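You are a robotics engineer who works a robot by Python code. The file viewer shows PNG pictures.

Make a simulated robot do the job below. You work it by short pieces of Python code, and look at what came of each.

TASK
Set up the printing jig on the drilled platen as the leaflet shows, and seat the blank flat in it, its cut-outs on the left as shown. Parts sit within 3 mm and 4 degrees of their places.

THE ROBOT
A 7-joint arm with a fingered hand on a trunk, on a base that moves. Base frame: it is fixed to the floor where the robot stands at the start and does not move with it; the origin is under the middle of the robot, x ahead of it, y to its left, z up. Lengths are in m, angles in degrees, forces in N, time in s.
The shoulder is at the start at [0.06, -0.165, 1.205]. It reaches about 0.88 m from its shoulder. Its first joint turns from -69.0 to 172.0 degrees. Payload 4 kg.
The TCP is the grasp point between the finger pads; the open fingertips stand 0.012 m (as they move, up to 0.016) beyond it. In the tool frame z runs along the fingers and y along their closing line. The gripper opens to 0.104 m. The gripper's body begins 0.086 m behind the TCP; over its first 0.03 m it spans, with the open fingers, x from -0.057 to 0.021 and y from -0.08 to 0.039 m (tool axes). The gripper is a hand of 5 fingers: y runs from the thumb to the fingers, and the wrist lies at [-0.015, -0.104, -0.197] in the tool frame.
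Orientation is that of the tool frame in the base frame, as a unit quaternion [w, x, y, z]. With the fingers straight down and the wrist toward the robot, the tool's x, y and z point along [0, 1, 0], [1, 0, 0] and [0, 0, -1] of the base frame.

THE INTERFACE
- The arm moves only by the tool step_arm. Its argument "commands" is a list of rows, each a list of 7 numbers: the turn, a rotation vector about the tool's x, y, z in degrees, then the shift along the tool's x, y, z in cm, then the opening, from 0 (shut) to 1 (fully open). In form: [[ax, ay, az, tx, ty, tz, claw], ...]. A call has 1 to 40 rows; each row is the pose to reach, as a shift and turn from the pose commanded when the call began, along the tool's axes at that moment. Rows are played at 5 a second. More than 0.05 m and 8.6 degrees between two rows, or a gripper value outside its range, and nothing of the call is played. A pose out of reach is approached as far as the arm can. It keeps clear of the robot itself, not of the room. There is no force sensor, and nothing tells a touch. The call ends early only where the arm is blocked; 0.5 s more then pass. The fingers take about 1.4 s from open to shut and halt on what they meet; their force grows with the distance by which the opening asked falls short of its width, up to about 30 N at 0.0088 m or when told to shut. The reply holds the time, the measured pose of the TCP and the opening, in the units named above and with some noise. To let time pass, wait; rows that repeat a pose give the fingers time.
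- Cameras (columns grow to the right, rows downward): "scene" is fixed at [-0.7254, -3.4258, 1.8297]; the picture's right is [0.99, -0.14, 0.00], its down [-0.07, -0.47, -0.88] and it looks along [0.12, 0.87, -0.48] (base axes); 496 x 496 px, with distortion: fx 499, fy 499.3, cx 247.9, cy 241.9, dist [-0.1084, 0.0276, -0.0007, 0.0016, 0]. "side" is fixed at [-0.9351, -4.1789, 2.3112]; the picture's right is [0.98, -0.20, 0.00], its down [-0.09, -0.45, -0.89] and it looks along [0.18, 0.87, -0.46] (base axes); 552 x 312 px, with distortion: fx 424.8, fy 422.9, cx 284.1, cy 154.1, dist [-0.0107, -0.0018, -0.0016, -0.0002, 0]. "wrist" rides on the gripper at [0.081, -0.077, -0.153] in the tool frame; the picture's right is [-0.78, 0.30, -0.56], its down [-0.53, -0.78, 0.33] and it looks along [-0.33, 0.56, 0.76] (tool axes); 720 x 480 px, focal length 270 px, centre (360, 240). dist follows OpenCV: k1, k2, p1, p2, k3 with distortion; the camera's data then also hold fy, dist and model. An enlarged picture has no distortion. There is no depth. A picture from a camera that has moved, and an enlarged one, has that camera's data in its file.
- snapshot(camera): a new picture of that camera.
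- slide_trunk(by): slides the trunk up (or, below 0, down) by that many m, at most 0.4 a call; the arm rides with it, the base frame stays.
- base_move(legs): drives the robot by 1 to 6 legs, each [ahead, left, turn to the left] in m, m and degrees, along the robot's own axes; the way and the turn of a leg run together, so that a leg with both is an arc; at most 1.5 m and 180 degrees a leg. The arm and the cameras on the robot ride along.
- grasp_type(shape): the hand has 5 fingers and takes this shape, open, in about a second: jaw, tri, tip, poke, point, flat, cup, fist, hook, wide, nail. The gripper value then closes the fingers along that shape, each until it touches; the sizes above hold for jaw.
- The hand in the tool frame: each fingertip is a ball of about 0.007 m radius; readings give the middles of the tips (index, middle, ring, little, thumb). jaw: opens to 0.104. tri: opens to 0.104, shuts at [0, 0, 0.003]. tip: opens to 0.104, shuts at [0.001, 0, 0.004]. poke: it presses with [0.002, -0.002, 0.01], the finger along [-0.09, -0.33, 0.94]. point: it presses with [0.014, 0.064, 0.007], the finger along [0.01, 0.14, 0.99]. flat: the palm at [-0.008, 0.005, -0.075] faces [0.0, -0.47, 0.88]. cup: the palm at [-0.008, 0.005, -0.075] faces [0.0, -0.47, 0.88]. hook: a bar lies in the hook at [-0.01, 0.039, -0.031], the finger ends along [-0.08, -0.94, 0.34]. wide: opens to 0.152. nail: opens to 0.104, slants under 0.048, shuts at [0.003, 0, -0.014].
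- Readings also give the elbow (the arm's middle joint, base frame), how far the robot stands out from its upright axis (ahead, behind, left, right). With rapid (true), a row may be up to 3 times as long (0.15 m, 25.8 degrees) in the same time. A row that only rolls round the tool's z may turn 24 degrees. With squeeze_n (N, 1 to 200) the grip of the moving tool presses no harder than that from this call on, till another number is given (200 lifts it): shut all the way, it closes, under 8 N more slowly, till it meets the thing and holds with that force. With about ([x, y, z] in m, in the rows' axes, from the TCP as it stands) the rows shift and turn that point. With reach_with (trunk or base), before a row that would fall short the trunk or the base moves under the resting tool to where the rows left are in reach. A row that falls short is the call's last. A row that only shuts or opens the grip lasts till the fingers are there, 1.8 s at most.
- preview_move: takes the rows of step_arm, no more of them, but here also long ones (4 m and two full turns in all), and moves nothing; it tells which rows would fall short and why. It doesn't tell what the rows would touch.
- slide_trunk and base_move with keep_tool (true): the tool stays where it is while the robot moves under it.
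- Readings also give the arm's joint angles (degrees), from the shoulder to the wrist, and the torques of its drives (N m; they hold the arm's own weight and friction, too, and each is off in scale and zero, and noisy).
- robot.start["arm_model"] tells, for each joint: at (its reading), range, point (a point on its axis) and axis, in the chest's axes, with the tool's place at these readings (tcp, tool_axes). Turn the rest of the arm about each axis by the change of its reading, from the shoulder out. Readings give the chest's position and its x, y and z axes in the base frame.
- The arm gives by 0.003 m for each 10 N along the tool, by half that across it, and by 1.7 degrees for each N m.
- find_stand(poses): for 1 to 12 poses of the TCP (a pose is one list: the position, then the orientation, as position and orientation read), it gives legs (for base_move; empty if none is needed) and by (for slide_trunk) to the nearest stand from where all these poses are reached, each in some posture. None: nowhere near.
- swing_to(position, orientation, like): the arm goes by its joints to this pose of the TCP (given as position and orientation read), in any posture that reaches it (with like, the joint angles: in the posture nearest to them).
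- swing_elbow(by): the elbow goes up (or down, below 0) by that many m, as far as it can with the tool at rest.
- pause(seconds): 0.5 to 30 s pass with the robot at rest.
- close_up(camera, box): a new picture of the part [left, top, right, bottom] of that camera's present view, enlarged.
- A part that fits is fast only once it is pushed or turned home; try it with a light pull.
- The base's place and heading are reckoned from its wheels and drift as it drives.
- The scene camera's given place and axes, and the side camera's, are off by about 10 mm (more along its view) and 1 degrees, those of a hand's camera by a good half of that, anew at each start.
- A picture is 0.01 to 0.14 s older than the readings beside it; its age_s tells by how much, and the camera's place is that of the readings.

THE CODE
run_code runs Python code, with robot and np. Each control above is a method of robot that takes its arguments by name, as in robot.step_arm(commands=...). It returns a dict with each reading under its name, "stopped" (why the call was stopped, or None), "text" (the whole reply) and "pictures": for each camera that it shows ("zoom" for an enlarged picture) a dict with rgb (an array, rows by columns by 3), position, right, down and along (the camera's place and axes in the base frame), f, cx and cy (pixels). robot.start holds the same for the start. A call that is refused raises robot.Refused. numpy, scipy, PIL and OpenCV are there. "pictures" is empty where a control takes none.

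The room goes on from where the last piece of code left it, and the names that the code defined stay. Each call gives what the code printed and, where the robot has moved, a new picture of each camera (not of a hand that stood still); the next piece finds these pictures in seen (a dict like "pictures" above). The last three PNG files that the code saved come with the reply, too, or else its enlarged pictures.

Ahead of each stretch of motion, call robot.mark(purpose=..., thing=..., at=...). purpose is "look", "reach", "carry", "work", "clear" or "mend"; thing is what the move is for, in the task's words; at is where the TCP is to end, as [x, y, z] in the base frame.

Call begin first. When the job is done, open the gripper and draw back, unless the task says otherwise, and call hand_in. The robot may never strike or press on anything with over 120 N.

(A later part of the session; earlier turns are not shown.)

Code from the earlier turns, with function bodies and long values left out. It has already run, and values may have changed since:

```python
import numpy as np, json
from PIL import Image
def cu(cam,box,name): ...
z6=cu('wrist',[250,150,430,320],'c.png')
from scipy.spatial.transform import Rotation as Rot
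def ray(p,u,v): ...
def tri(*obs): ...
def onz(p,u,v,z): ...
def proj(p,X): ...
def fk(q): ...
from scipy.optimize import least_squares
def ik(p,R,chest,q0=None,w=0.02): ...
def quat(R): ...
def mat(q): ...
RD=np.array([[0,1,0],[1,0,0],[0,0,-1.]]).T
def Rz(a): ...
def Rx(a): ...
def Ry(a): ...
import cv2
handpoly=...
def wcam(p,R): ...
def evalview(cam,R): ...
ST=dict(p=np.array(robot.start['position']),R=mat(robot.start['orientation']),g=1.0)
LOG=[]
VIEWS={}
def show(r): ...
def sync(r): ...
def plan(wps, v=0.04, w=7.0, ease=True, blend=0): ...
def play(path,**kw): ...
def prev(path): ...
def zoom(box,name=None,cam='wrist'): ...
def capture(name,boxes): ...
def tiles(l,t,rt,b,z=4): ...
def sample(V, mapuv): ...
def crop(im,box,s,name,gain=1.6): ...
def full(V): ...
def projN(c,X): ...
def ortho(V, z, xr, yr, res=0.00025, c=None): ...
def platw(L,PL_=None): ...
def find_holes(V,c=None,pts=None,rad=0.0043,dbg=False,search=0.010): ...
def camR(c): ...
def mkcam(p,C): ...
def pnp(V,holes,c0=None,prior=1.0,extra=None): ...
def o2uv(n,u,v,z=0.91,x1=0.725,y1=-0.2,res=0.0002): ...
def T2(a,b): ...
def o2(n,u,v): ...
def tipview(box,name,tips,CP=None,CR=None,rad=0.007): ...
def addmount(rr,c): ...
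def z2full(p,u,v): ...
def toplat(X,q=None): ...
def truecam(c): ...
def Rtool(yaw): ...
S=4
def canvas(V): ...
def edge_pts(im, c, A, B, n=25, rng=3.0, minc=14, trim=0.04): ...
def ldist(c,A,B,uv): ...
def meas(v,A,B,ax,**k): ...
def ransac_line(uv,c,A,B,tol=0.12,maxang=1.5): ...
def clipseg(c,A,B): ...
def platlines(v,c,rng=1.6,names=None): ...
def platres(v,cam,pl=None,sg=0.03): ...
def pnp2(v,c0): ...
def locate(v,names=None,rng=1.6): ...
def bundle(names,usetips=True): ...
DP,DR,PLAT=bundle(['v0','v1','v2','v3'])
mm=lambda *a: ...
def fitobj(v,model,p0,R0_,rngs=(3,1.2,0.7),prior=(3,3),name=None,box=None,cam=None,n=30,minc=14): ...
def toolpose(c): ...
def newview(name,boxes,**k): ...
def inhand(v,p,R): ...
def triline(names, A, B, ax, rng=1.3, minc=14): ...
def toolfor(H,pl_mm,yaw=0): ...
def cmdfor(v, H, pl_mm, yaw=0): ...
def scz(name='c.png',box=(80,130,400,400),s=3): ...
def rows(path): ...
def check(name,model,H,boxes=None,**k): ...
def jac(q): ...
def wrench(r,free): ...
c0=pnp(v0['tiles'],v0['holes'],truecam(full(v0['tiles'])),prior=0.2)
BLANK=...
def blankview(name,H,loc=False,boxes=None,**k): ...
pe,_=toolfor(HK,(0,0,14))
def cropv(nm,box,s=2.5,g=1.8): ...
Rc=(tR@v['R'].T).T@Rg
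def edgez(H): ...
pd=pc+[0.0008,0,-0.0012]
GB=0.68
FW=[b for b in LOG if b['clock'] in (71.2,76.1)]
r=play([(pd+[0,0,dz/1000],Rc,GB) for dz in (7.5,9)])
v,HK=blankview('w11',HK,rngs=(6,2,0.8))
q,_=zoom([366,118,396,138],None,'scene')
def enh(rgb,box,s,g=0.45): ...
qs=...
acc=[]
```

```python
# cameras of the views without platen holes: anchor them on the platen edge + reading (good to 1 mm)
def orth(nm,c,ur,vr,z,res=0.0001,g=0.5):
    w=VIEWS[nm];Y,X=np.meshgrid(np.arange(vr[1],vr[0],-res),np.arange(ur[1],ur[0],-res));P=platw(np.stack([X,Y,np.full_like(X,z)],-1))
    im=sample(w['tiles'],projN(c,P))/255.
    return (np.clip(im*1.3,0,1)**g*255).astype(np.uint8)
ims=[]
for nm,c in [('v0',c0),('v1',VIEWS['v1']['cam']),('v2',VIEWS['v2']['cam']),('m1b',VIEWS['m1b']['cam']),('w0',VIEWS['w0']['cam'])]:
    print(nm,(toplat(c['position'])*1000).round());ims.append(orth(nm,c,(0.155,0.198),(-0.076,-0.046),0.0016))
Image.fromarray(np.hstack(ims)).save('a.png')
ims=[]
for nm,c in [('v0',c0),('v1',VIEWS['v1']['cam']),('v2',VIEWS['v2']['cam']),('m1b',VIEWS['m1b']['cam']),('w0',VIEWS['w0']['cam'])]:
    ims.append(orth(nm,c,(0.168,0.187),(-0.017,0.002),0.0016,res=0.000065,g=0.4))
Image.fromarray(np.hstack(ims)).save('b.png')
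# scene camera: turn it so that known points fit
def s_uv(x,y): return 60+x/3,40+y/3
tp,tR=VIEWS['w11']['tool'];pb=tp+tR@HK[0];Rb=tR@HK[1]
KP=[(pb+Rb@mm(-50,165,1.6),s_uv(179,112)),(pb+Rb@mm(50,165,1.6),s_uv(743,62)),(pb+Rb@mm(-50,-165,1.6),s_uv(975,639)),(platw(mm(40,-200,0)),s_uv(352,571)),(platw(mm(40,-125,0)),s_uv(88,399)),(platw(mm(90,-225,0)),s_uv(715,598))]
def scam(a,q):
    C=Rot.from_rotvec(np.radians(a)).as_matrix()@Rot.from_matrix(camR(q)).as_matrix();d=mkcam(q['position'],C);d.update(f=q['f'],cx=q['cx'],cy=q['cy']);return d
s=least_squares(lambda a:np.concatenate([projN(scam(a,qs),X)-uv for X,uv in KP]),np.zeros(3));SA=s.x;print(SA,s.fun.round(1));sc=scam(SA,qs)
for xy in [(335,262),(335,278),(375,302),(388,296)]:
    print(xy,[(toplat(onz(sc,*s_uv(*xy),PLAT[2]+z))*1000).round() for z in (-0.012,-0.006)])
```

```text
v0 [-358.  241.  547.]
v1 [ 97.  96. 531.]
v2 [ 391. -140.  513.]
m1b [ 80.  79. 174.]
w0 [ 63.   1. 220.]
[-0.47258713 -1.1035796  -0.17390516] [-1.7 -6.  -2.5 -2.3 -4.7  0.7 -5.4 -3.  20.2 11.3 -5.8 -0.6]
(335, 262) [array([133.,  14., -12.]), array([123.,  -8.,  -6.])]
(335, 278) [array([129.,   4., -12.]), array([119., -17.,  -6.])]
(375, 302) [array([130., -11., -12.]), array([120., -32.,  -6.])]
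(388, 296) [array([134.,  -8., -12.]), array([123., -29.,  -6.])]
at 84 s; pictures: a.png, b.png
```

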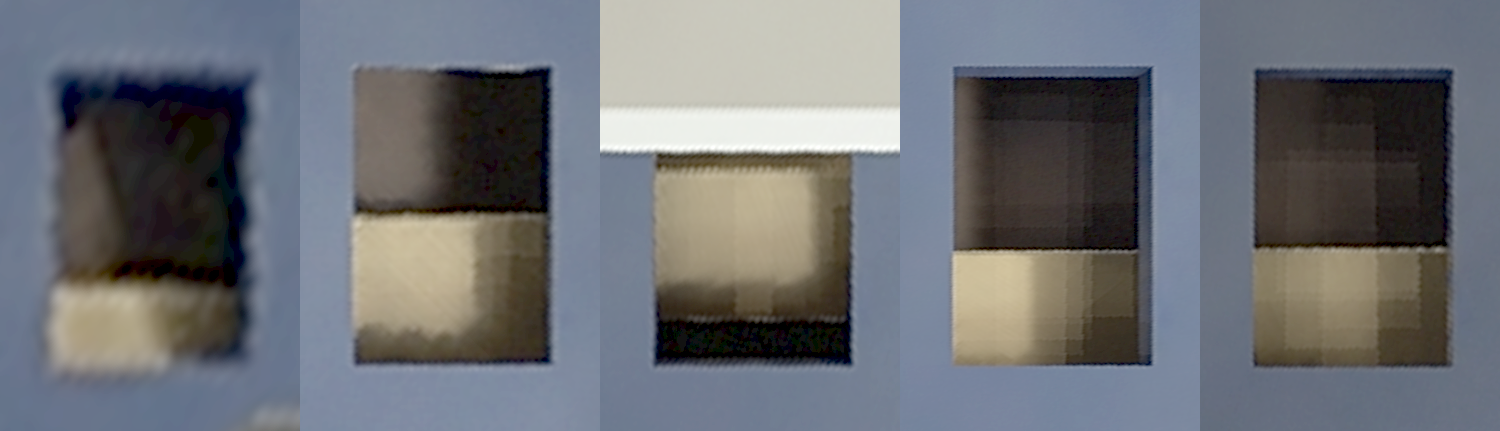

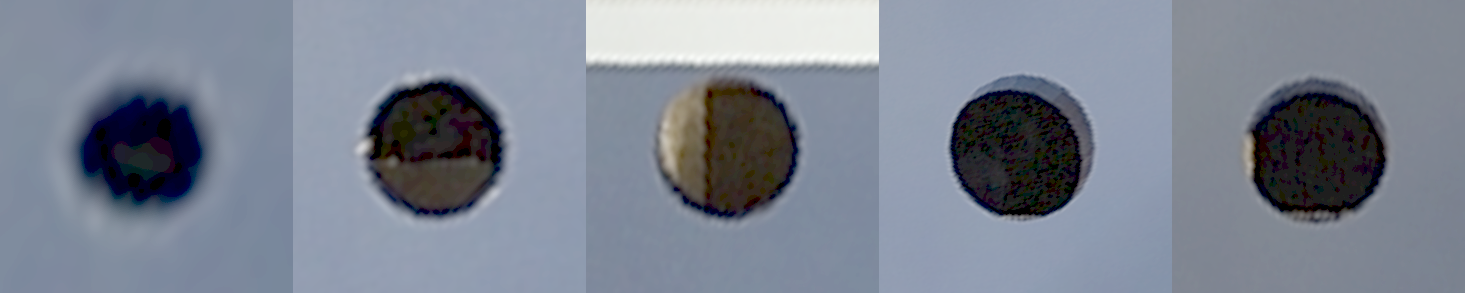

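```python
def bpose(u,v_,z,yaw=0,s=0,roll=0):
    # blank centre in platen mm; yaw; s: slope dz/dv of its plane; roll about its long axis (+ = near edge low)
    R=Rx(np.degrees(np.arctan(s)))@Rz(yaw)@Ry(-roll)
    return platw(mm(u,v_,z)),Rz(PLAT[3])@R
RG=Ry(-0.8)@Rx(2.5)@RD     # tool in the blank's frame
def gripat(pb,Rb,vb,dz=-3.0,du=0.0): return pb+Rb@mm(du,vb,dz),Rb@RG
OFFB=np.array([0.0003,0.0003,-0.0014])
pb,Rb=bpose(172.0,-96.5,0,-1.35)
pg,Rg=gripat(pb,Rb,-143,du=-0.3);pgc=pg-OFFB
robot.mark(purpose='mend',thing='blank',at=[float(x) for x in pg])
r=play([(pd+[0,0,0.0065],Rc,GB),(pd+[0,0,0.0045],Rc,GB),(pd+[0,0,0.0045],Rc,0.81)])
path=plan([(ST['p']+[0,0,0.016],Rc,0.81,0.012),(pgc+[0,0,0.022],Rg,0.81,0.035),(pgc+[0,0,0.012],Rg,0.81,0.01)],blend=1)
print([ (toplat(a[0])*1000).round(1) for a in path])
r=play(path);print(r['fingertips'])
H0=(Rg.T@(pb-pg-[0,0,0.012]),Rg.T@Rb)
v,HK=blankview('x0',H0,rngs=(7,2.5,0.8),png='x.png')
```

```text
{'stopped': None, 'clock': 86.1, 'position': [0.8076, -0.0568, 0.8828], 'orientation': [-0.008, 0.695, 0.718, 0.022], 'gripper_width': 0.1246, 'joint angles': [82.5, 43.9, -124.3, 98.5, -154.2, 47.1, -76.4], 'joint torques': [14.71, 0.26, 5.96, 0.68, -0.54, 0.1, -0.03], 'elbow': [0.5954, -0.314, 1.2793], 'robot x, y, heading': [0.2204, 0.0182, 9.5], 'chest position': [0.2261, 0.0145, 1.3233]}
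err mm [ 0.7  0.2 -1.2] deg [-0.03 -0.16 -0.16]
[array([171.7, -90.4,   5.8]), array([171.6, -95.5,  11.9]), array([ 171.2, -113.9,   16.4]), array([ 170.4, -143.2,   18.1]), array([ 169.6, -175.3,   18.8]), array([ 168.8, -207.3,   19.6]), array([ 168.2, -231.5,   18.5]), array([ 168. , -239.7,   14.5]), array([ 168. , -239.7,   10.4])]
{'stopped': None, 'clock': 88.5, 'position': [0.8079, -0.2069, 0.8917], 'orientation': [-0.01, 0.701, 0.713, 0.021], 'gripper_width': 0.1202, 'joint angles': [78.6, 64.8, -118.0, 97.5, -151.6, 34.0, -94.8], 'joint torques': [11.39, 2.47, 6.27, 0.94, -0.5, -0.06, 0.06], 'elbow': [0.5134, -0.4025, 1.2813], 'robot x, y, heading': [0.2204, 0.0182, 9.5], 'chest position': [0.2256, 0.0152, 1.3254]}
err mm [-0.5 -0.4 -1.9] deg [ 0.01 -0.11  0.28]
[[0.0058, 0.0687, -0.0033], [-0.0105, 0.0681, -0.0018], [-0.028, 0.0694, -0.005], [-0.043, 0.0645, -0.0255], [-0.0006, -0.0706, -0.0029]]
fit {'near': (44, 0.02), 'far': (50, 0.01), 'right': (33, 0.01), 'w1': (60, -0.0), 'w2': (60, -0.03)} sd [0.04 0.09 0.09 0.06 0.06 0.03]
 in platen mm [170.98 -97.27  -0.68] euler zyx [-1.43  0.03 -0.23]
 in tool mm [144.69   2.47  15.82]
 in tool deg [-0.24  0.8  -2.57]
at 89 s; pictures: scene, wrist, side
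```

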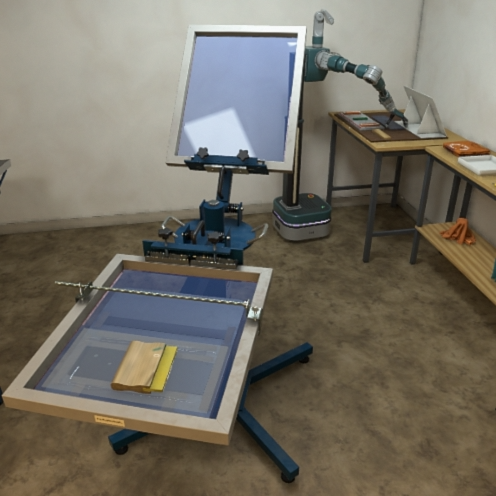

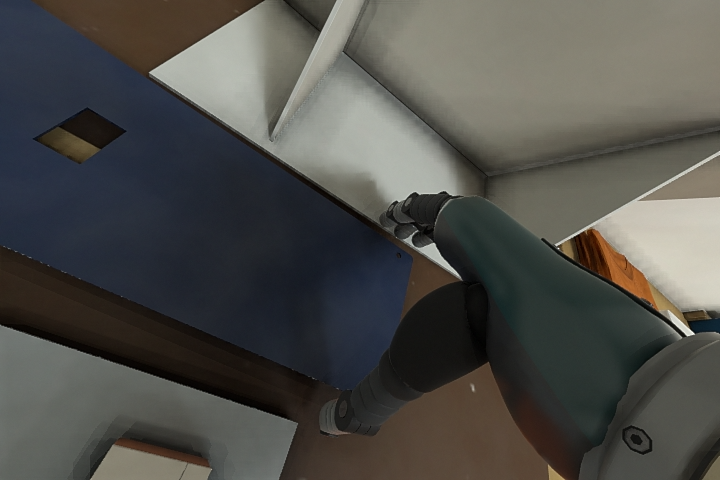

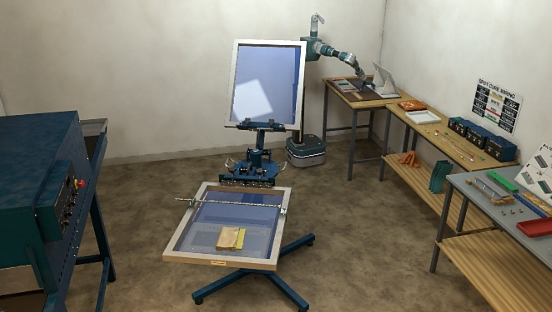

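```python
tp,tR=v['tool'];pb=tp+tR@HK[0];Rb=tR@HK[1]
pg,Rg=gripat(pb,Rb,-143,dz=-2.8,du=-0.8)
pgc=pg-(tp-v['p']);Rgc=(tR@v['R'].T).T@Rg
GB=0.68
path=plan([(pgc,Rgc,0.81)],v=0.007,ease=False)+[(pgc,Rgc,0.81),(pgc,Rgc,GB)]
r=play(path,squeeze_n=12);print(r['fingertips'])
def edgez(H,vb=-143):
    f=lambda L:(H[0]+H[1]@L)*1000
    return f(mm(-57.5,vb,0.8)).round(1),f(mm(57.5,vb-11,0.8)).round(1)
v,HK=blankview('x1',(Rg.T@(pb-pg),Rg.T@Rb),png='x.png');print(edgez(HK))
PB0=toplat(pb)*1000;YB0=Rot.from_matrix(Rz(PLAT[3]).T@Rb).as_euler('ZYX',degrees=True)[0];print(PB0,YB0)
OFFX=(tp-v['p']) if False else VIEWS['x0']['tool'][0]-VIEWS['x0']['p'];print(OFFX)
def about(pivot,L,yaw,s,roll=0):
    # blank pose whose own point L (n, a in mm) lies on the pivot (platen mm)
    _,R=bpose(0,0,0,yaw,s,roll);return platw(mm(*pivot))-R@mm(L[0],L[1],0),R
def cmd(P,H,off): 
    Rt=P[1]@H[1].T;return P[0]-Rt@H[0]-off,Rt
PIV=np.array([130,10,0.]);L0=(Rz(YB0).T@(PIV-PB0))[:2];print('support in blank',L0)
HX=(Rg.T@(pb-pg)+mm(0,0,1.2),Rg.T@Rb)
P=about(PIV,L0,YB0,-0.04)
robot.mark(purpose='carry',thing='blank',at=[float(x) for x in cmd(P,HX,0)[0]])
pt,Rt=cmd(P,HX,OFFX+[0,0,-0.001]);print((toplat(pt)*1000).round(1),(toplat(ST['p'])*1000).round(1))
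r=play(plan([(pt,Rt,GB)],v=0.0045,ease=False));print(r['fingertips'])
v,HK=blankview('x2',HK,png='x.png');print(edgez(HK))
Image.fromarray(np.hstack([cropv('x2',(295,360,375,440),1.4),cropv('x2',(365,190,465,270),1.4)])).save('b.png')
q,_=zoom([366,118,396,138],None,'scene');Image.fromarray(np.clip(q['rgb']*1.6,0,255).astype(np.uint8)).resize((992,992),Image.LANCZOS).save('c.png')
```

```text
{'stopped': None, 'clock': 90.2, 'position': [0.8095, -0.2043, 0.8808], 'orientation': [-0.01, 0.705, 0.709, 0.022], 'gripper_width': 0.1115, 'joint angles': [76.4, 63.4, -117.0, 95.9, -153.8, 33.9, -92.4], 'joint torques': [10.3, 2.56, 5.34, 0.82, -0.22, -0.15, -0.04], 'elbow': [0.5176, -0.3966, 1.2791], 'robot x, y, heading': [0.2204, 0.0182, 9.5], 'chest position': [0.2252, 0.0153, 1.3254]}
err mm [-0.2 -0.1 -0.7] deg [ 0.16 -0.18 -0.17]
[[0.006, 0.064, 0.0003], [-0.0107, 0.0632, 0.0025], [-0.0281, 0.0637, -0.0021], [-0.043, 0.055, -0.0183], [0.0007, -0.0627, 0.0]]
fit {'near': (40, 0.0), 'far': (9, 2.84), 'right': (16, -0.01), 'w1': (32, 0.0), 'w2': (60, -0.0)} sd [0.06 0.13 0.12 0.11 0.3  0.03]
 in platen mm [172.57 -96.7   -0.82] euler zyx [-1.34 -0.52 -0.16]
 in tool mm [142.44   0.2    4.75]
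 in tool deg [ 0.24  0.49 -2.61]
(array([ -0.6, -56.6,  -3. ]), array([-11.1,  58.4,  -2.6]))
[170.97670629 -97.27248366  -0.67968322] -1.4254896556906151
[-0.00263541 -0.00275319 -0.00122985]
support in blank [-43.63263402 106.21991083]
[ 169.3 -237.5   10.6] [ 169.3 -237.6   -1.7]
{'stopped': None, 'clock': 91.4, 'position': [0.8091, -0.2054, 0.8926], 'orientation': [0.003, 0.701, 0.713, 0.008], 'gripper_width': 0.1094, 'joint angles': [78.6, 63.7, -117.7, 97.8, -151.9, 36.9, -95.1], 'joint torques': [12.15, 2.45, 7.19, 0.9, -0.66, 0.02, 0.06], 'elbow': [0.5185, -0.3993, 1.2817], 'robot x, y, heading': [0.2204, 0.0182, 9.5], 'chest position': [0.2261, 0.0151, 1.3254]}
err mm [-0.6 -1.3 -1.2] deg [ 0.19 -0.04  0.34]
[[0.006, 0.064, 0.0003], [-0.0107, 0.0632, 0.0025], [-0.0268, 0.0637, -0.0022], [-0.043, 0.055, -0.0183], [0.0014, -0.062, -0.0001]]
fit {'near': (33, -0.05), 'far': (35, 0.03), 'right': (22, -0.02), 'w1': (60, 0.01), 'w2': (60, 0.04)} sd [0.05 0.12 0.13 0.07 0.07 0.03]
 in platen mm [173.13 -95.56   3.66] euler zyx [-1.14 -0.07 -2.24]
 in tool mm [142.4    1.46   6.13]
 in tool deg [ 0.03  0.75 -2.55]
(array([ -0.4, -55.9,  -1.8]), array([-11.4,  59.1,  -0.8]))
at 91 s; pictures: scene, wrist, side, b.png, c.png
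```

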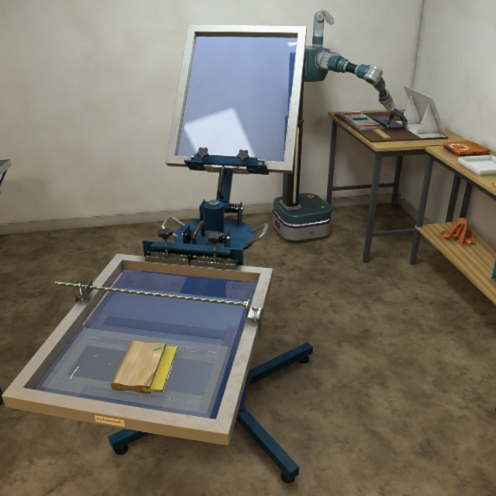

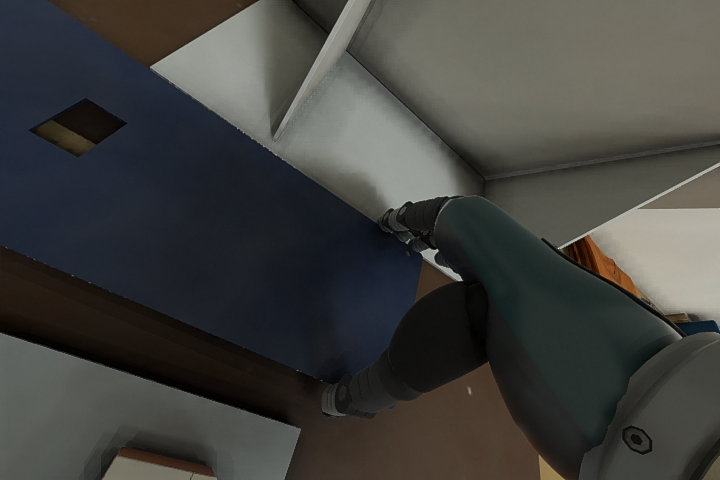

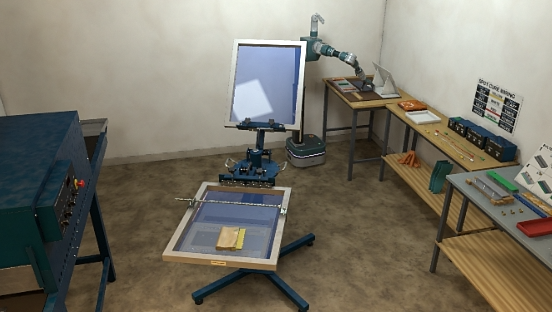

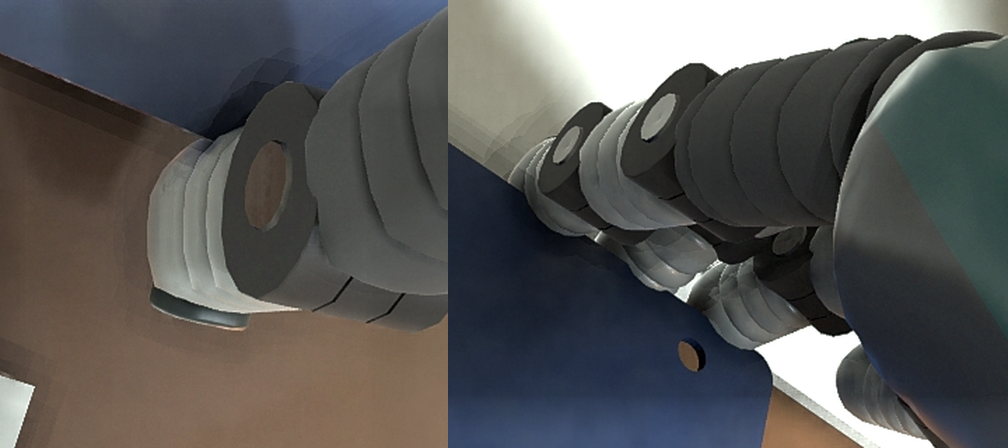

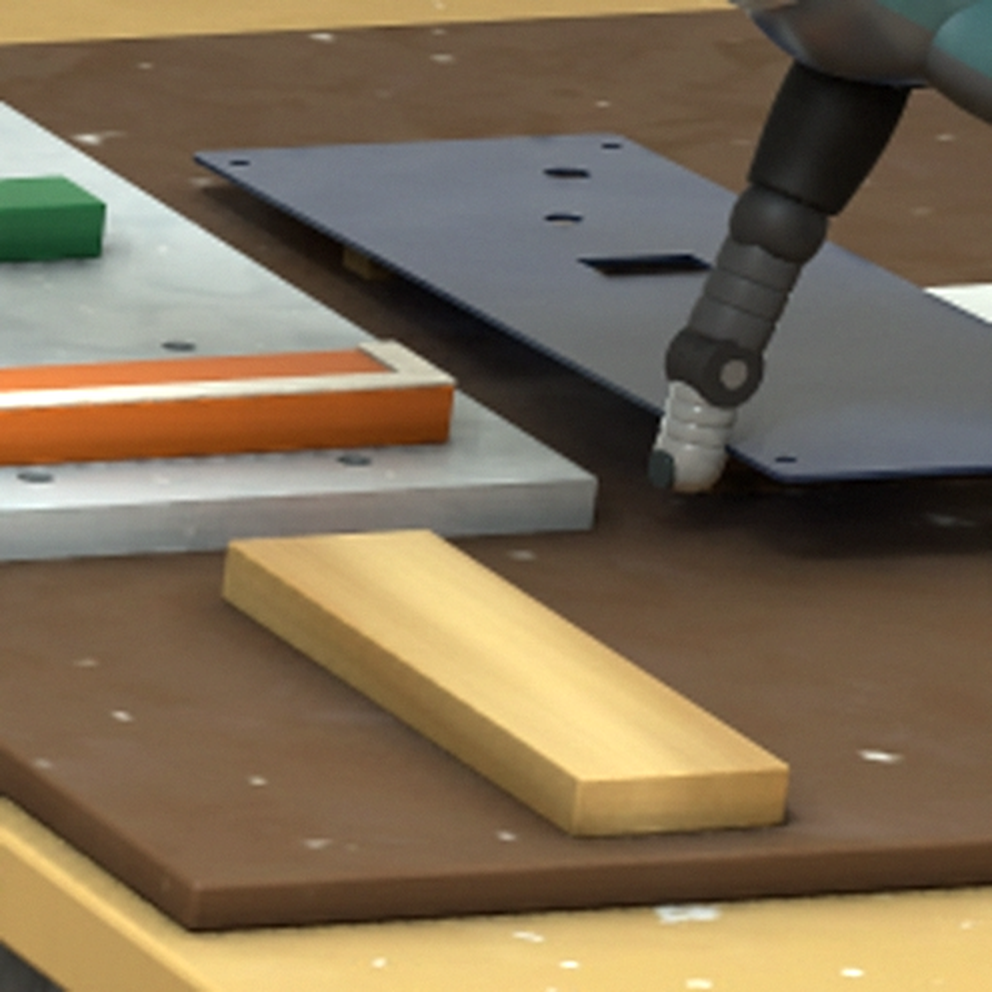

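```python
HX=HK
def swing1(psi,s=None):
    k=(psi-1.3)/43.7
    a=106.2+32*min(1,k*1.15)
    s=np.interp(psi,[1.3,4,10,28,45],[0.04,0.085,0.122,0.155,0.155]) if s is None else s
    return about(PIV,(-43.6+1.6*k,a),-psi,-s,roll=0.4*min(1,k*4))
OFF1=np.array([-0.001,-0.0015,-0.0015])
psis=[1.6,2.5,4,6,8.5,11.5,14.5,17.5,20,22,23]
path=[(*cmd(swing1(a),HX,OFF1),GB) for a in psis]
fin=[(*cmd(swing1(a),HX,OFF1),GB) for a in (30,38,45)]+[(*cmd(swing1(45,0.094),HX,OFF1),GB)]
print([(toplat(a[0])*1000).round() for a in path+fin],(toplat(ST['p'])*1000).round())
prev(path+fin)
robot.mark(purpose='carry',thing='blank',at=[float(x) for x in fin[-1][0]])
r=play(path);print(r['fingertips'])
v,HK=blankview('x3',HK,png='x.png',rngs=(6,2,0.8));print(edgez(HK))
q,_=zoom([345,100,427,160],None,'scene');Image.fromarray(np.clip(q['rgb'][100:400]*1.5,0,255).astype(np.uint8)).resize((1240,750),Image.LANCZOS).save('c.png')
```

```text
[array([ 166., -238.,   13.]), array([ 162., -239.,   16.]), array([ 155., -241.,   23.]), array([ 146., -243.,   26.]), array([ 135., -245.,   30.]), array([ 121., -247.,   34.]), array([ 106., -248.,   35.]), array([  92., -249.,   37.]), array([  79., -249.,   38.]), array([  70., -248.,   39.]), array([  65., -248.,   39.]), array([  30., -242.,   41.]), array([  -9., -231.,   39.]), array([ -39., -213.,   36.]), array([ -39., -215.,   23.])] [ 169. -237.   11.]
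every row is in reach
fingertips at the last pose, as now bent (base frame): [[0.652, -0.227, 0.91], [0.64, -0.239, 0.908], [0.629, -0.251, 0.913], [0.611, -0.256, 0.928], [0.557, -0.146, 0.899]]
{'stopped': None, 'clock': 94.9, 'position': [0.7058, -0.218, 0.9216], 'orientation': [0.056, 0.821, 0.567, -0.016], 'gripper_width': 0.1099, 'joint angles': [73.7, 69.9, -114.9, 121.6, -162.7, 72.8, -72.1], 'joint torques': [9.84, 3.17, 5.9, 2.58, -1.04, 0.42, 0.03], 'elbow': [0.4862, -0.4176, 1.2808], 'robot x, y, heading': [0.2204, 0.0182, 9.5], 'chest position': [0.2253, 0.015, 1.3254]}
err mm [ 0.4  0.  -0.9] deg [-0.01  0.16  0.11]
[[0.0059, 0.0627, 0.0009], [-0.0107, 0.0632, 0.0025], [-0.0275, 0.0635, -0.0013], [-0.043, 0.055, -0.0183], [-0.0002, -0.0613, 0.0005]]
fit {'near': (26, 0.03), 'far': (43, -0.03), 'right': (24, 0.02), 'w1': (60, -0.01), 'w2': (60, -0.03)} sd [0.08 0.07 0.12 0.08 0.06 0.03]
 in platen mm [ 122.3  -120.17   17.85] euler zyx [-22.58  -3.2   -7.92]
 in tool mm [142.42   0.85   6.91]
 in tool deg [ 0.18  1.09 -2.6 ]
(array([ -0.6, -56. ,  -1.5]), array([-11.2,  59. ,   0.2]))
at 95 s; pictures: scene, wrist, side, c.png
```

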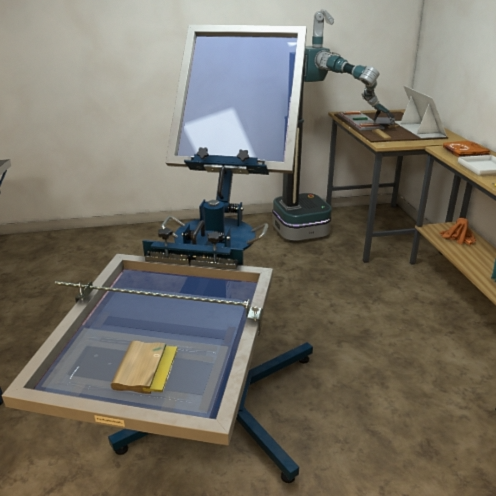

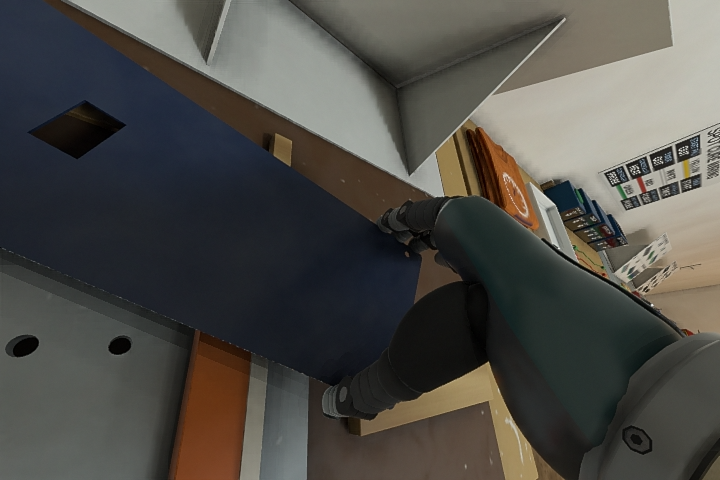

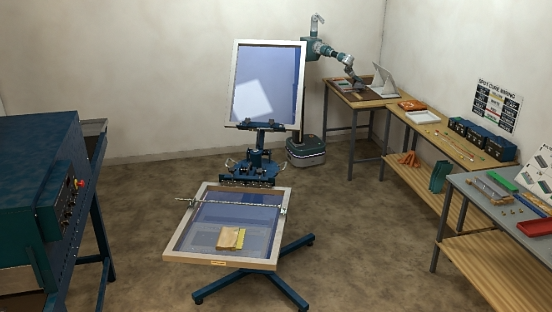

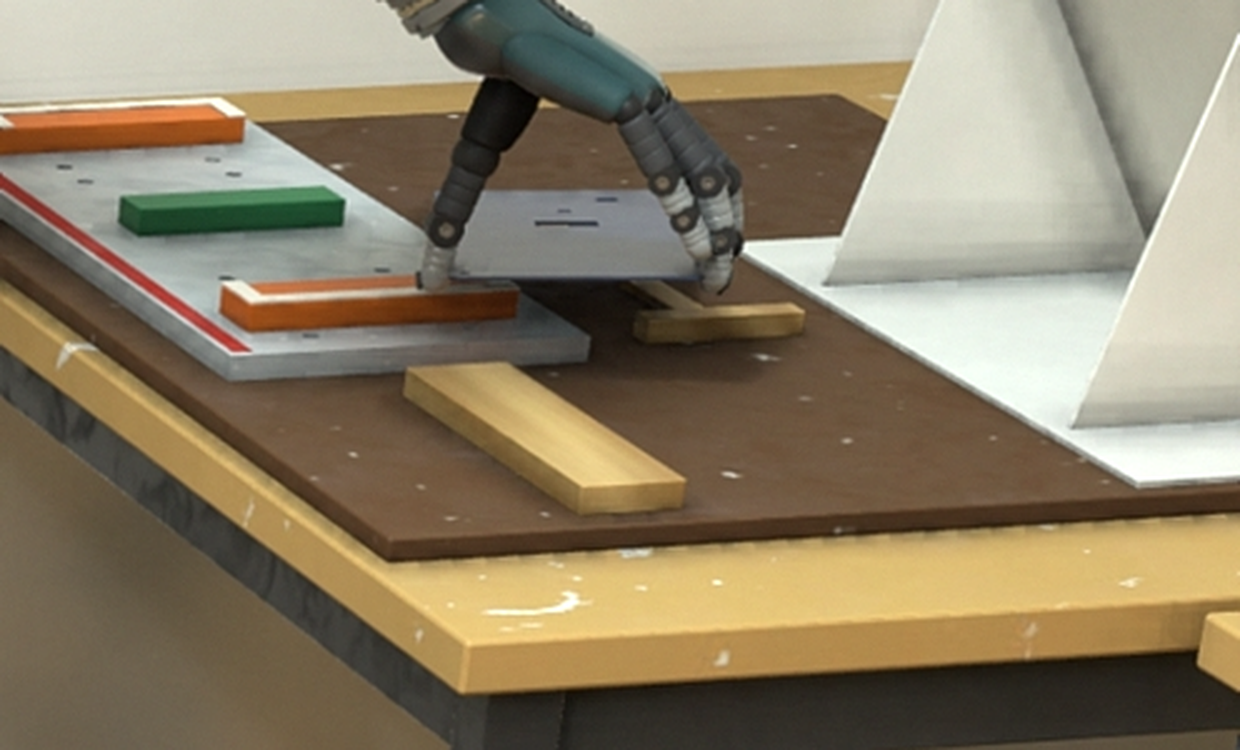

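```python
psis=[24,26,29,32,35,38,41,43.5,45]
path=[(*cmd(swing1(a),HX,OFF1),GB) for a in psis]
prev(path)
r=play(path);print(r['fingertips'])
v,HK=blankview('x4',HK,png='x.png',rngs=(6,2,0.8),loc=True,boxes=tiles(0,60,460,480,z=4));print(edgez(HK))
tp,tR=v['tool'];print('tips',[(toplat(tp+tR@np.array(t))*1000).round() for t in r['fingertips']])
q,_=zoom([345,100,427,160],None,'scene');Image.fromarray(np.clip(q['rgb'][100:400]*1.5,0,255).astype(np.uint8)).resize((1240,750),Image.LANCZOS).save('c.png')
```

```text
every row is in reach
fingertips at the last pose, as now bent (base frame): [[0.651, -0.225, 0.925], [0.64, -0.237, 0.925], [0.629, -0.25, 0.93], [0.611, -0.253, 0.946], [0.556, -0.145, 0.91]]
{'stopped': None, 'clock': 97.3, 'position': [0.6016, -0.1863, 0.9186], 'orientation': [0.074, 0.914, 0.4, -0.004], 'gripper_width': 0.0947, 'joint angles': [66.2, 59.7, -117.9, 133.6, -161.0, 104.2, -39.8], 'joint torques': [8.12, 2.54, 3.61, 3.17, -0.38, 0.61, -0.01], 'elbow': [0.5238, -0.3869, 1.2407], 'robot x, y, heading': [0.2203, 0.0182, 9.5], 'chest position': [0.2246, 0.0156, 1.3238]}
err mm [ 0.9  0.7 -0.9] deg [-0.24 -0.07  0.08]
[[0.0057, 0.0559, 0.0039], [-0.0103, 0.0582, 0.0041], [-0.0284, 0.0581, -0.0001], [-0.0437, 0.0551, -0.0182], [-0.0001, -0.0556, 0.0035]]
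pnp holes [14, 15] lines {} 
 shift [-0.22  2.61 -0.26  0.12  0.01 -0.04] sd [0.81 0.92 0.34 0.32 0.28 0.04] cost 0.7
pnp holes [14, 15] lines {'far': (7, 0.0), 'near': (22, 0.01), 's1': (29, 0.01), 's2': (24, -0.03)} 
 shift [-0.41  2.68 -0.31  0.09 -0.05 -0.02] sd [0.1  0.14 0.07 0.05 0.03 0.02] cost 1.2
tool by camera - commanded mm [ 0.56  1.27 -1.12] deg [-0.21 -0.    0.04]
fit {'near': (37, -0.02), 'far': (43, -0.0), 'right': (8, 0.31), 'w1': (60, 0.0), 'w2': (58, 0.02)} sd [0.14 0.04 0.16 0.1  0.06 0.05]
 in platen mm [  67.27 -116.04   12.39] euler zyx [-41.86  -4.02  -3.57]
 in tool mm [143.47   5.13  14.04]
 in tool deg [2.9  3.29 0.65]
(array([ -2.3, -45. ,  11.6]), array([-7.4, 70.2, 18.3]))
tips [array([   5., -247.,   38.]), array([  -4., -260.,   39.]), array([ -17., -272.,   45.]), array([ -31., -278.,   63.]), array([ -77., -174.,   24.])]
at 97 s; pictures: scene, wrist, side, c.png
```

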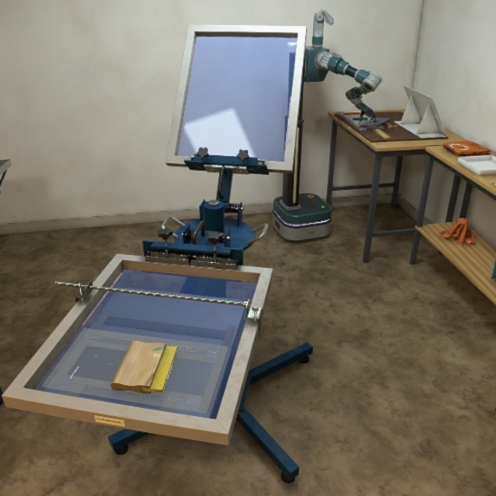

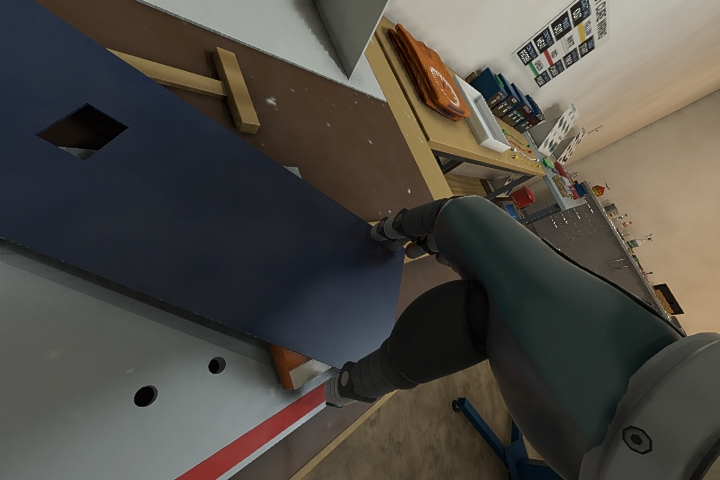

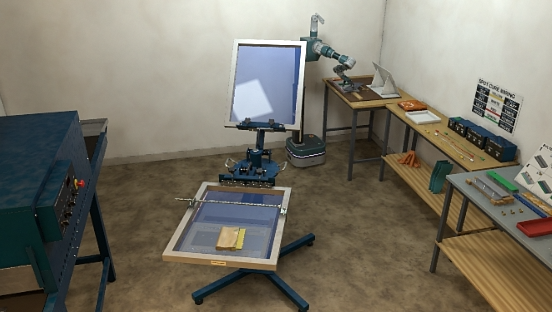

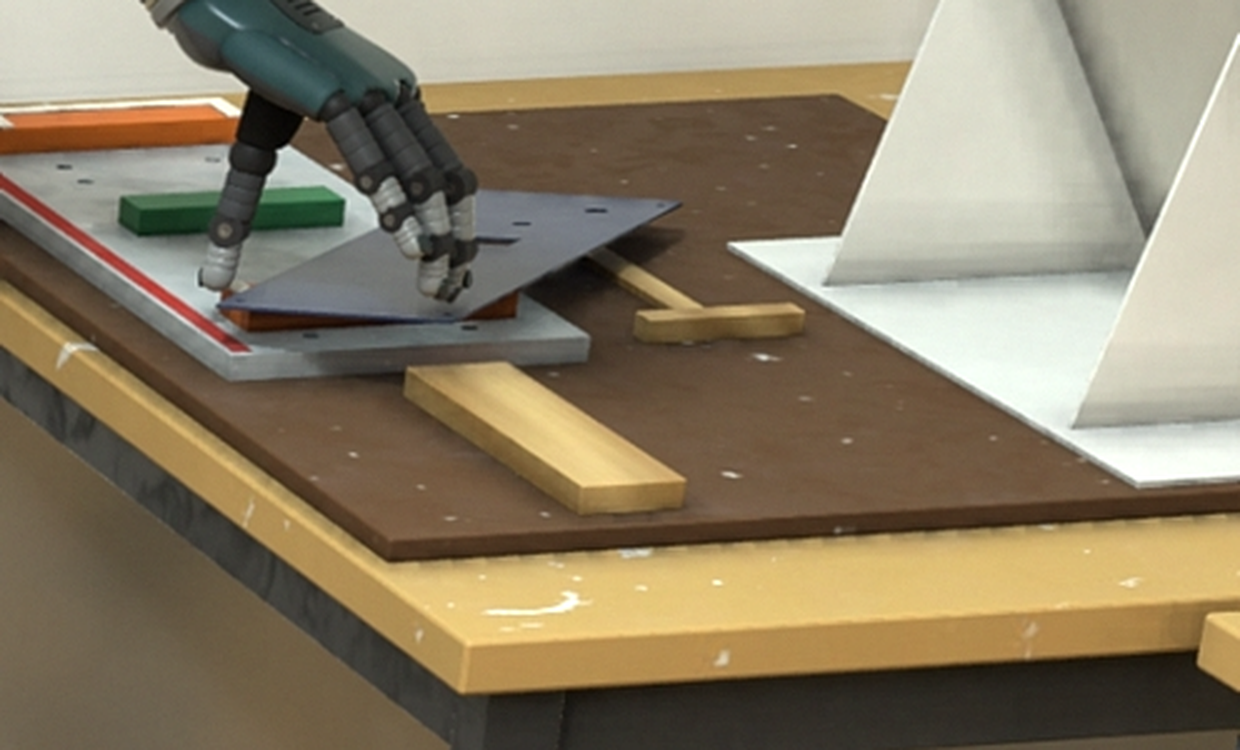

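```python
p,R=fitobj(v,{k:BLANK[k] for k in ('near','far','w1','w2')},tp+tR@HK[0],tR@HK[1],rngs=(1.5,0.8),n=60,minc=8)
pb,Rb=p,R
RG=Ry(-0.3)@Rx(2.5)@RD
pg,Rg=gripat(pb,Rb,135,dz=-3.2,du=0.3)
OFF2=np.array([0.0005,0.001,-0.0012])
hv=pg-OFF2-Rg[:,2]*0.016
robot.mark(purpose='reach',thing='blank',at=[float(x) for x in pg])
path=plan([(ST['p']+[0,0,0.014],ST['R'],0.81,0.012),(hv+[0,0,0.022],Rg,0.81,0.038),(hv,Rg,0.81,0.012)],blend=1)
print([(toplat(a[0])*1000).round() for a in path]);prev(path)
r=play(path);print(r['fingertips'])
def edgez(H,vb=135):
    f=lambda L:(H[0]+H[1]@L)*1000
    return f(mm(-57.5,vb,0.8)).round(1),f(mm(57.5,vb-11,0.8)).round(1)
tp0=ST['p']+OFF2
v,HK=blankview('y0',(Rg.T@(pb-tp0),Rg.T@Rb),png='x.png',rngs=(7,2.5,0.8),boxes=tiles(100,150,560,480,z=4));print(edgez(HK))
```

```text
fit {'near': (42, -0.01), 'far': (45, -0.0), 'w1': (60, -0.0), 'w2': (58, 0.01)} sd [0.13 0.03 0.17 0.08 0.1  0.04]
 in platen mm [  67.34 -116.02   12.33] euler zyx [-41.9   -4.04  -3.64]
[array([ -39., -213.,   41.]), array([ -34., -208.,   47.]), array([ -17., -191.,   49.]), array([   6., -168.,   48.]), array([  31., -143.,   47.]), array([  56., -118.,   45.]), array([ 80., -93.,  44.]), array([105., -69.,  43.]), array([130., -44.,  41.]), array([149., -25.,  38.]), array([156., -17.,  30.]), array([157., -17.,  23.]), array([157., -17.,  18.])]
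every row is in reach
fingertips at the last pose, as now bent (base frame): [[0.837, -0.016, 0.901], [0.828, -0.03, 0.901], [0.817, -0.043, 0.905], [0.804, -0.053, 0.924], [0.746, 0.053, 0.893]]
{'stopped': None, 'clock': 100.4, 'position': [0.789, 0.0168, 0.8989], 'orientation': [0.04, 0.905, 0.424, 0.005], 'gripper_width': 0.1237, 'joint angles': [72.6, 23.3, -107.5, 89.2, -140.9, 91.7, -52.0], 'joint torques': [15.78, -0.36, 5.72, 1.12, -0.73, 0.46, 0.11], 'elbow': [0.6287, -0.1968, 1.224], 'robot x, y, heading': [0.2204, 0.0182, 9.5], 'chest position': [0.2252, 0.0177, 1.3259]}
err mm [-0.3  0.6 -2. ] deg [-0.25  0.14  0.09]
[[0.0061, 0.068, -0.0029], [-0.0121, 0.0692, -0.0021], [-0.0277, 0.0693, -0.0045], [-0.0431, 0.0657, -0.0262], [0.0004, -0.0693, -0.0039]]
fit {'near': (50, 0.0), 'far': (22, 0.01), 'left': (34, 0.0)} sd [0.06 0.15 0.47 0.18 0.24 0.04]
 in platen mm [  66.26 -116.79   13.73] euler zyx [-41.99  -3.21  -3.71]
 in tool mm [-134.2     0.54    6.64]
 in tool deg [-0.09  1.21 -2.35]
(array([  0.8, -56.8,  10.2]), array([-10.4,  58.1,  12.1]))
at 100 s; pictures: scene, wrist, side
```

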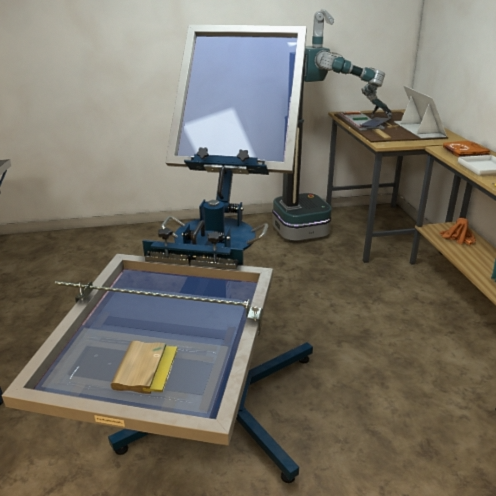

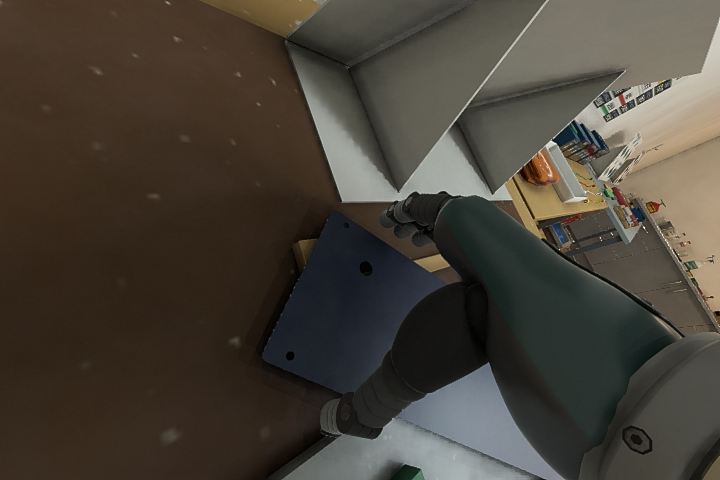

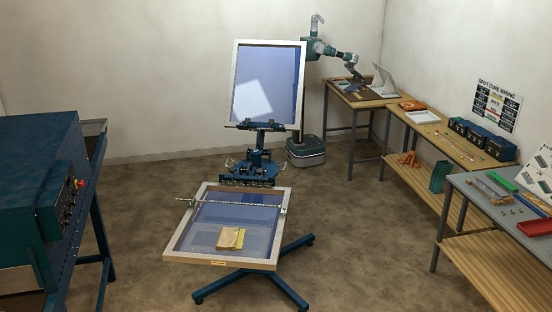

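```python
BH={'c1':(50,165,2.5),'c2':(-50,165,2.5),'big':(26,137,5.85),'small':(4,88,4.65),'c3':(50,-165,2.5),'c4':(-50,-165,2.5)}
def holeobs(v,c,p,R,hs=None,rng=1.2):
    out={};cl=R.T@(c['position']-p)
    for k,(a,b,rr) in BH.items():
        if hs and k not in hs: continue
        C=mm(a,b,0.8);uv0=projN(c,p+R@C)
        if not(12<uv0[0]<708 and 12<uv0[1]<468) or cv2.pointPolygonTest(handpoly,(float(uv0[0]),float(uv0[1])),True)>-3: continue
        th=np.linspace(0,2*np.pi,48,endpoint=False);d=np.c_[np.cos(th),np.sin(th),0*th];z=np.where(d@(cl-C)>0,1.6,0.0)
        ctr=np.zeros(2)
        for it in range(2):
            s=np.arange(-rng,rng,0.03)/(1+it)
            P=mm(a,b,0)+np.r_[ctr,0]/1000+(d[:,None,:]*(rr+s)[None,:,None]+np.array([0,0,1])*z[:,None,None])/1000
            U=projN(c,P@R.T+p);pr=cv2.remap(v['im'],(U[...,0]*S-.5).astype(np.float32),(U[...,1]*S-.5).astype(np.float32),cv2.INTER_LINEAR).astype(np.float32)
            g=np.linalg.norm(np.gradient(cv2.GaussianBlur(pr,(0,0),sigmaX=3,sigmaY=0.01),axis=1),axis=2);e=s[g.argmax(1)]
            f=least_squares(lambda x:d[:,:2]@x[:2]+x[2]-e,np.zeros(3),loss='cauchy',f_scale=0.08);ctr=ctr+f.x[:2]
        if np.median(abs(f.fun))<0.08 and abs(f.x[2])<0.3: out[k]=(C,projN(c,p+R@(C+np.r_[ctr,0]/1000)),ctr.round(2),round(f.x[2],2))
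    return out
def fitblank(v,p0,R0_,edges=('near','far','left','right','w1','w2'),rngs=(5,2,0.8),png=None,box=(0,60,560,480),prior=(3,2)):
    c=v['cam'];p,R=p0.copy(),R0_.copy()
    for rng in rngs:
        cl=R.T@(c['position']-p)*1000
        zz=lambda out:(0.0 if out else 1.6)
        M={'near':(mm(-57.5,-174,zz(cl[0]<-57.5)),mm(-57.5,174,zz(cl[0]<-57.5))),'far':BLANK['far'],'left':(mm(-52,180,zz(cl[1]>180)),mm(52,180,zz(cl[1]>180))),'right':BLANK['right'],
           'w1':(mm(-12,44,zz(cl[1]<44)),mm(18,44,zz(cl[1]<44))),'w2':BLANK['w2']}
        obs={}
        for k in edges:
            A,B=M[k];sg=clipseg(c,p+R@A,p+R@B)
            if sg is None: continue
            uv=edge_pts(v['im'],c,*sg,n=120 if k in('near','far') else 40,rng=rng,minc=8,trim=0.02)
            uv=np.array([q for q in uv if cv2.pointPolygonTest(handpoly,(float(q[0]),float(q[1])),True)<-1]).reshape(-1,2)
            uv=ransac_line(uv,c,*sg,tol=0.15,maxang=3 if rng>2 else 1.2)
            if len(uv)>=8: obs[k]=uv
        ho=holeobs(v,c,p,R) if rng<=2 else {}
        def pose(a): return p0+a[:3]/1000,Rot.from_rotvec(np.radians(a[3:])).as_matrix()@R0_
        def f(a):
            p,R=pose(a);return np.concatenate([ldist(c,p+R@M[k][0],p+R@M[k][1],uv)/(0.08*np.sqrt(len(uv)/3)) for k,uv in obs.items()]+[(projN(c,p+R@o[0])-o[1])/0.06 for o in ho.values()]+[a[:3]/prior[0],a[3:]/prior[1]])
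        s=least_squares(f,np.zeros(6),loss='soft_l1');p,R=pose(s.x)
    print('fit',{k:(len(uv),round(float(ldist(c,p+R@M[k][0],p+R@M[k][1],uv).mean()),2)) for k,uv in obs.items()},{k:(projN(c,p+R@o[0])-o[1]).round(2).tolist() for k,o in ho.items()},'sd',np.sqrt(np.diag(np.linalg.pinv(s.jac.T@s.jac))).round(2))
    print(' centre',(toplat(p)*1000).round(2),'zyx',Rot.from_matrix(Rz(PLAT[3]).T@R).as_euler('ZYX',degrees=True).round(2),'\n left end',(toplat(p+R@mm(0,180,0))*1000).round(2),'right end',(toplat(p+R@mm(0,-180,0))*1000).round(2))
    if png:
        im=np.clip(v['im']*1.4,0,255).astype(np.uint8)
        for uv in obs.values():
            for q in uv: cv2.circle(im,tuple(np.int32((q*S-.5)*16)),32,(255,0,255),-1,cv2.LINE_AA,4)
        im=im[box[1]*S:box[3]*S,box[0]*S:box[2]*S];Image.fromarray(im).resize((im.shape[1]*5//8,im.shape[0]*5//8),Image.LANCZOS).save(png)
    return p,R
w=VIEWS['w1'];p,R=fitobj(w,BLANK,platw(mm(173.3,-96,-1)),Rz(PLAT[3]),rngs=(2,0.8),n=60,minc=8);print({k:o[2:] for k,o in holeobs(w,w['cam'],p,R).items()})
tp,tR=v['tool'];pb,Rb=fitblank(v,tp+tR@HK[0],tR@HK[1],png='a.png',box=(200,150,560,480));HK=inhand(v,pb,Rb);print(edgez(HK))
```

```text
fit {'near': (52, -0.0), 'far': (43, 0.01), 'left': (60, 0.0), 'right': (27, -0.0), 'w1': (57, -0.0), 'w2': (60, -0.0)} sd [0.02 0.02 0.03 0.02 0.05 0.01]
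 in platen mm [173.36 -96.22  -1.09] euler zyx [ 0.1  -0.01 -0.04]
{'c1': (array([ 0.01, -0.01]), np.float64(0.07)), 'small': (array([0.  , 0.03]), np.float64(0.09)), 'c4': (array([-0.07, -0.03]), np.float64(0.07))}
fit {'near': (90, -0.02), 'far': (8, -0.01), 'left': (25, 0.09)} {'c1': [0.11, 0.03], 'c2': [0.05, 0.04], 'big': [0.01, 0.07]} sd [0.05 0.11 0.5  0.14 0.17 0.03]
 centre [  66.25 -117.84   10.73] zyx [-41.88  -4.12  -3.07] 
 left end [186.77  15.51   1.1 ] right end [ -54.26 -251.2    20.36]
 in tool mm [-134.91    1.      9.71]
(array([  0.1, -56.5,  12.6]), array([-11. ,  58.5,  12.9]))
at 100 s; pictures: a.png
```

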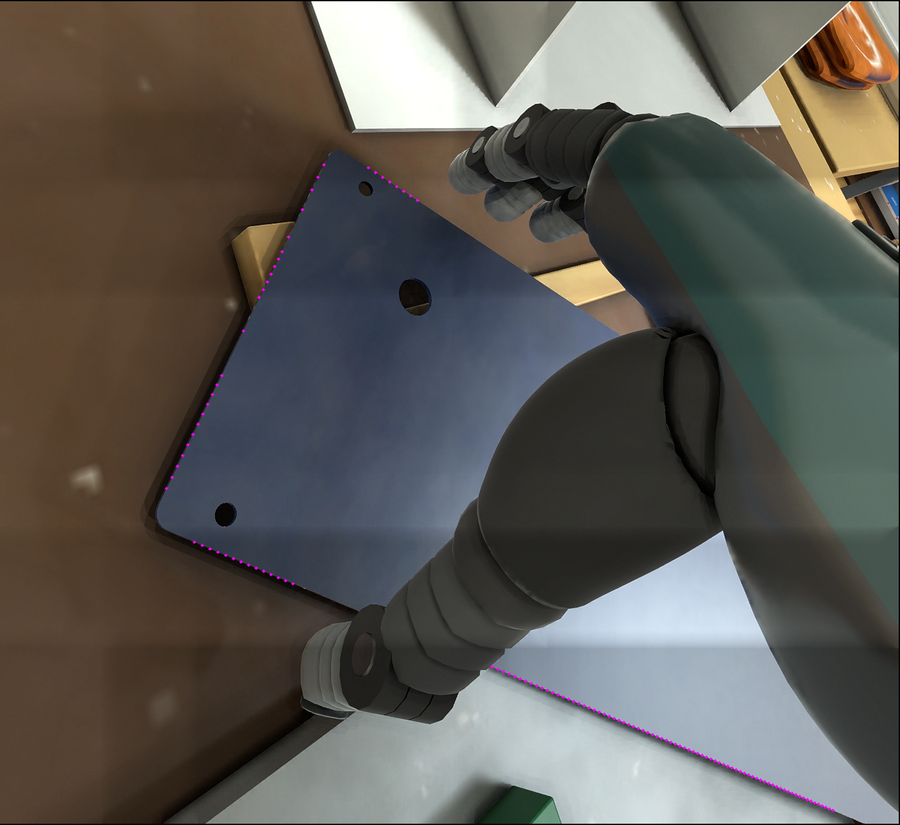

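```python
pg=ST['p']+ST['R'][:,2]*0.0168;Rg=ST['R'].copy()
path=plan([(pg,Rg,0.81)],v=0.008,ease=False)+[(pg,Rg,0.81),(pg,Rg,GB)]
r=play(path,squeeze_n=13);print(r['fingertips'])
def bview(name,H,loc=False,boxes=None,png=None,rngs=(4,2,0.8),box=(200,150,560,480)):
    V=capture(name,boxes or tiles(200,170,560,480,z=4));v=VIEWS[name];v['im']=canvas(V)
    if loc:
        locate(v);tp,tR=toolpose(v['cam']);print('tool by camera - commanded mm',((tp-ST['p'])*1000).round(2),'deg',np.degrees(Rot.from_matrix(tR@ST['R'].T).as_rotvec()).round(2))
    else: v['cam']=truecam(full(V))
    v['tool']=toolpose(v['cam']);tp,tR=v['tool']
    p,R=fitblank(v,tp+tR@H[0],tR@H[1],png=png,rngs=rngs,box=box);H=inhand(v,p,R);v['blank']=(p,R)
    print(' in tool deg',Rot.from_matrix(RD@H[1]).as_euler('ZYX',degrees=True).round(2),'edges',edgez(H))
    return v,H
v,HK=bview('y1',(HK[0]+mm(0,0,-16),HK[1]))
pb,Rb=VIEWS['x4']['tool'][0]*0+platw(mm(67.0,-116.3,12.3)),bpose(0,0,0,-41.9,-0.094)[1]
HY=(HK[0]+mm(0,0,1.2),HK[1]);OFF2=v['tool'][0]-v['p'];print(OFF2)
def swing2(psi,vq=None,s=0.018,roll=0.3,uq=0.0):
    vq=np.interp(psi,[0,41.9],[-172,-99.5]) if vq is None else vq
    z=15.5 if s>=0 else 15.2-s*36
    return about((uq,-190,z),(0,vq),-psi,s,roll)
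OFF2=np.array([0.0,0.0007,-0.002])
path=[(*cmd(swing2(41.9,s=s_,roll=ro,uq=0.8),HY,OFF2),GB) for s_,ro in [(-0.078,0.1),(-0.055,0.2),(-0.028,0.3),(-0.002,0.3),(0.018,0.3)]]
print([(toplat(a[0])*1000).round(1) for a in path],(toplat(ST['p'])*1000).round(1),(toplat(cmd(swing2(41.9,s=-0.094,roll=0,uq=0.8),HK,OFF2)[0])*1000).round(1))
print(np.degrees(Rot.from_matrix(cmd(swing2(41.9,s=-0.094,roll=0,uq=0.8),HK,OFF2)[1]@ST['R'].T).as_rotvec()).round(2))
```

```text
{'stopped': None, 'clock': 102.6, 'position': [0.7901, 0.0177, 0.885], 'orientation': [0.038, 0.905, 0.424, 0.005], 'gripper_width': 0.1093, 'joint angles': [71.3, 22.7, -108.1, 87.3, -141.7, 90.0, -51.8], 'joint torques': [14.93, 1.26, 5.0, 0.92, -0.54, 0.46, 0.0], 'elbow': [0.6267, -0.1956, 1.217], 'robot x, y, heading': [0.2203, 0.0182, 9.6], 'chest position': [0.2251, 0.0174, 1.3259]}
err mm [0.  2.6 0.8] deg [-0.05  0.23  0.09]
[[0.0055, 0.0639, -0.0005], [-0.0116, 0.063, 0.0021], [-0.0278, 0.0635, -0.0023], [-0.0427, 0.0571, -0.0194], [-0.0003, -0.0618, -0.0001]]
fit {'near': (94, 0.0), 'left': (21, -0.08)} {'c1': [-0.09, -0.0], 'c2': [-0.19, -0.0], 'big': [0.02, -0.11]} sd [0.05 0.12 0.49 0.22 0.21 0.04]
 centre [  66.92 -117.77   11.59] zyx [-41.96  -3.84  -3.61] 
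 left end [187.6   15.3    0.28] right end [ -53.77 -250.84   22.89]
 in tool mm [-134.91    1.21   -6.79]
 in tool deg [-0.2   0.36 -2.37] edges (array([  0.2, -55.8,  -2.4]), array([-11.2,  59.1,  -2.1]))
[-0.00126218  0.00069034  0.0007711 ]
[array([156.2, -15.6,   6.3]), array([156.2, -15.3,   9.5]), array([156.2, -15.1,  13.3]), array([156.2, -15. ,  16.9]), array([156.2, -15.1,  20.6])] [157.5 -17.7   1. ] [156.2 -15.9   2.9]
[-0.13  0.63  0.28]
at 103 s; pictures: scene, wrist, side, 655_zoom.png, 656_zoom.png, 657_zoom.png
```

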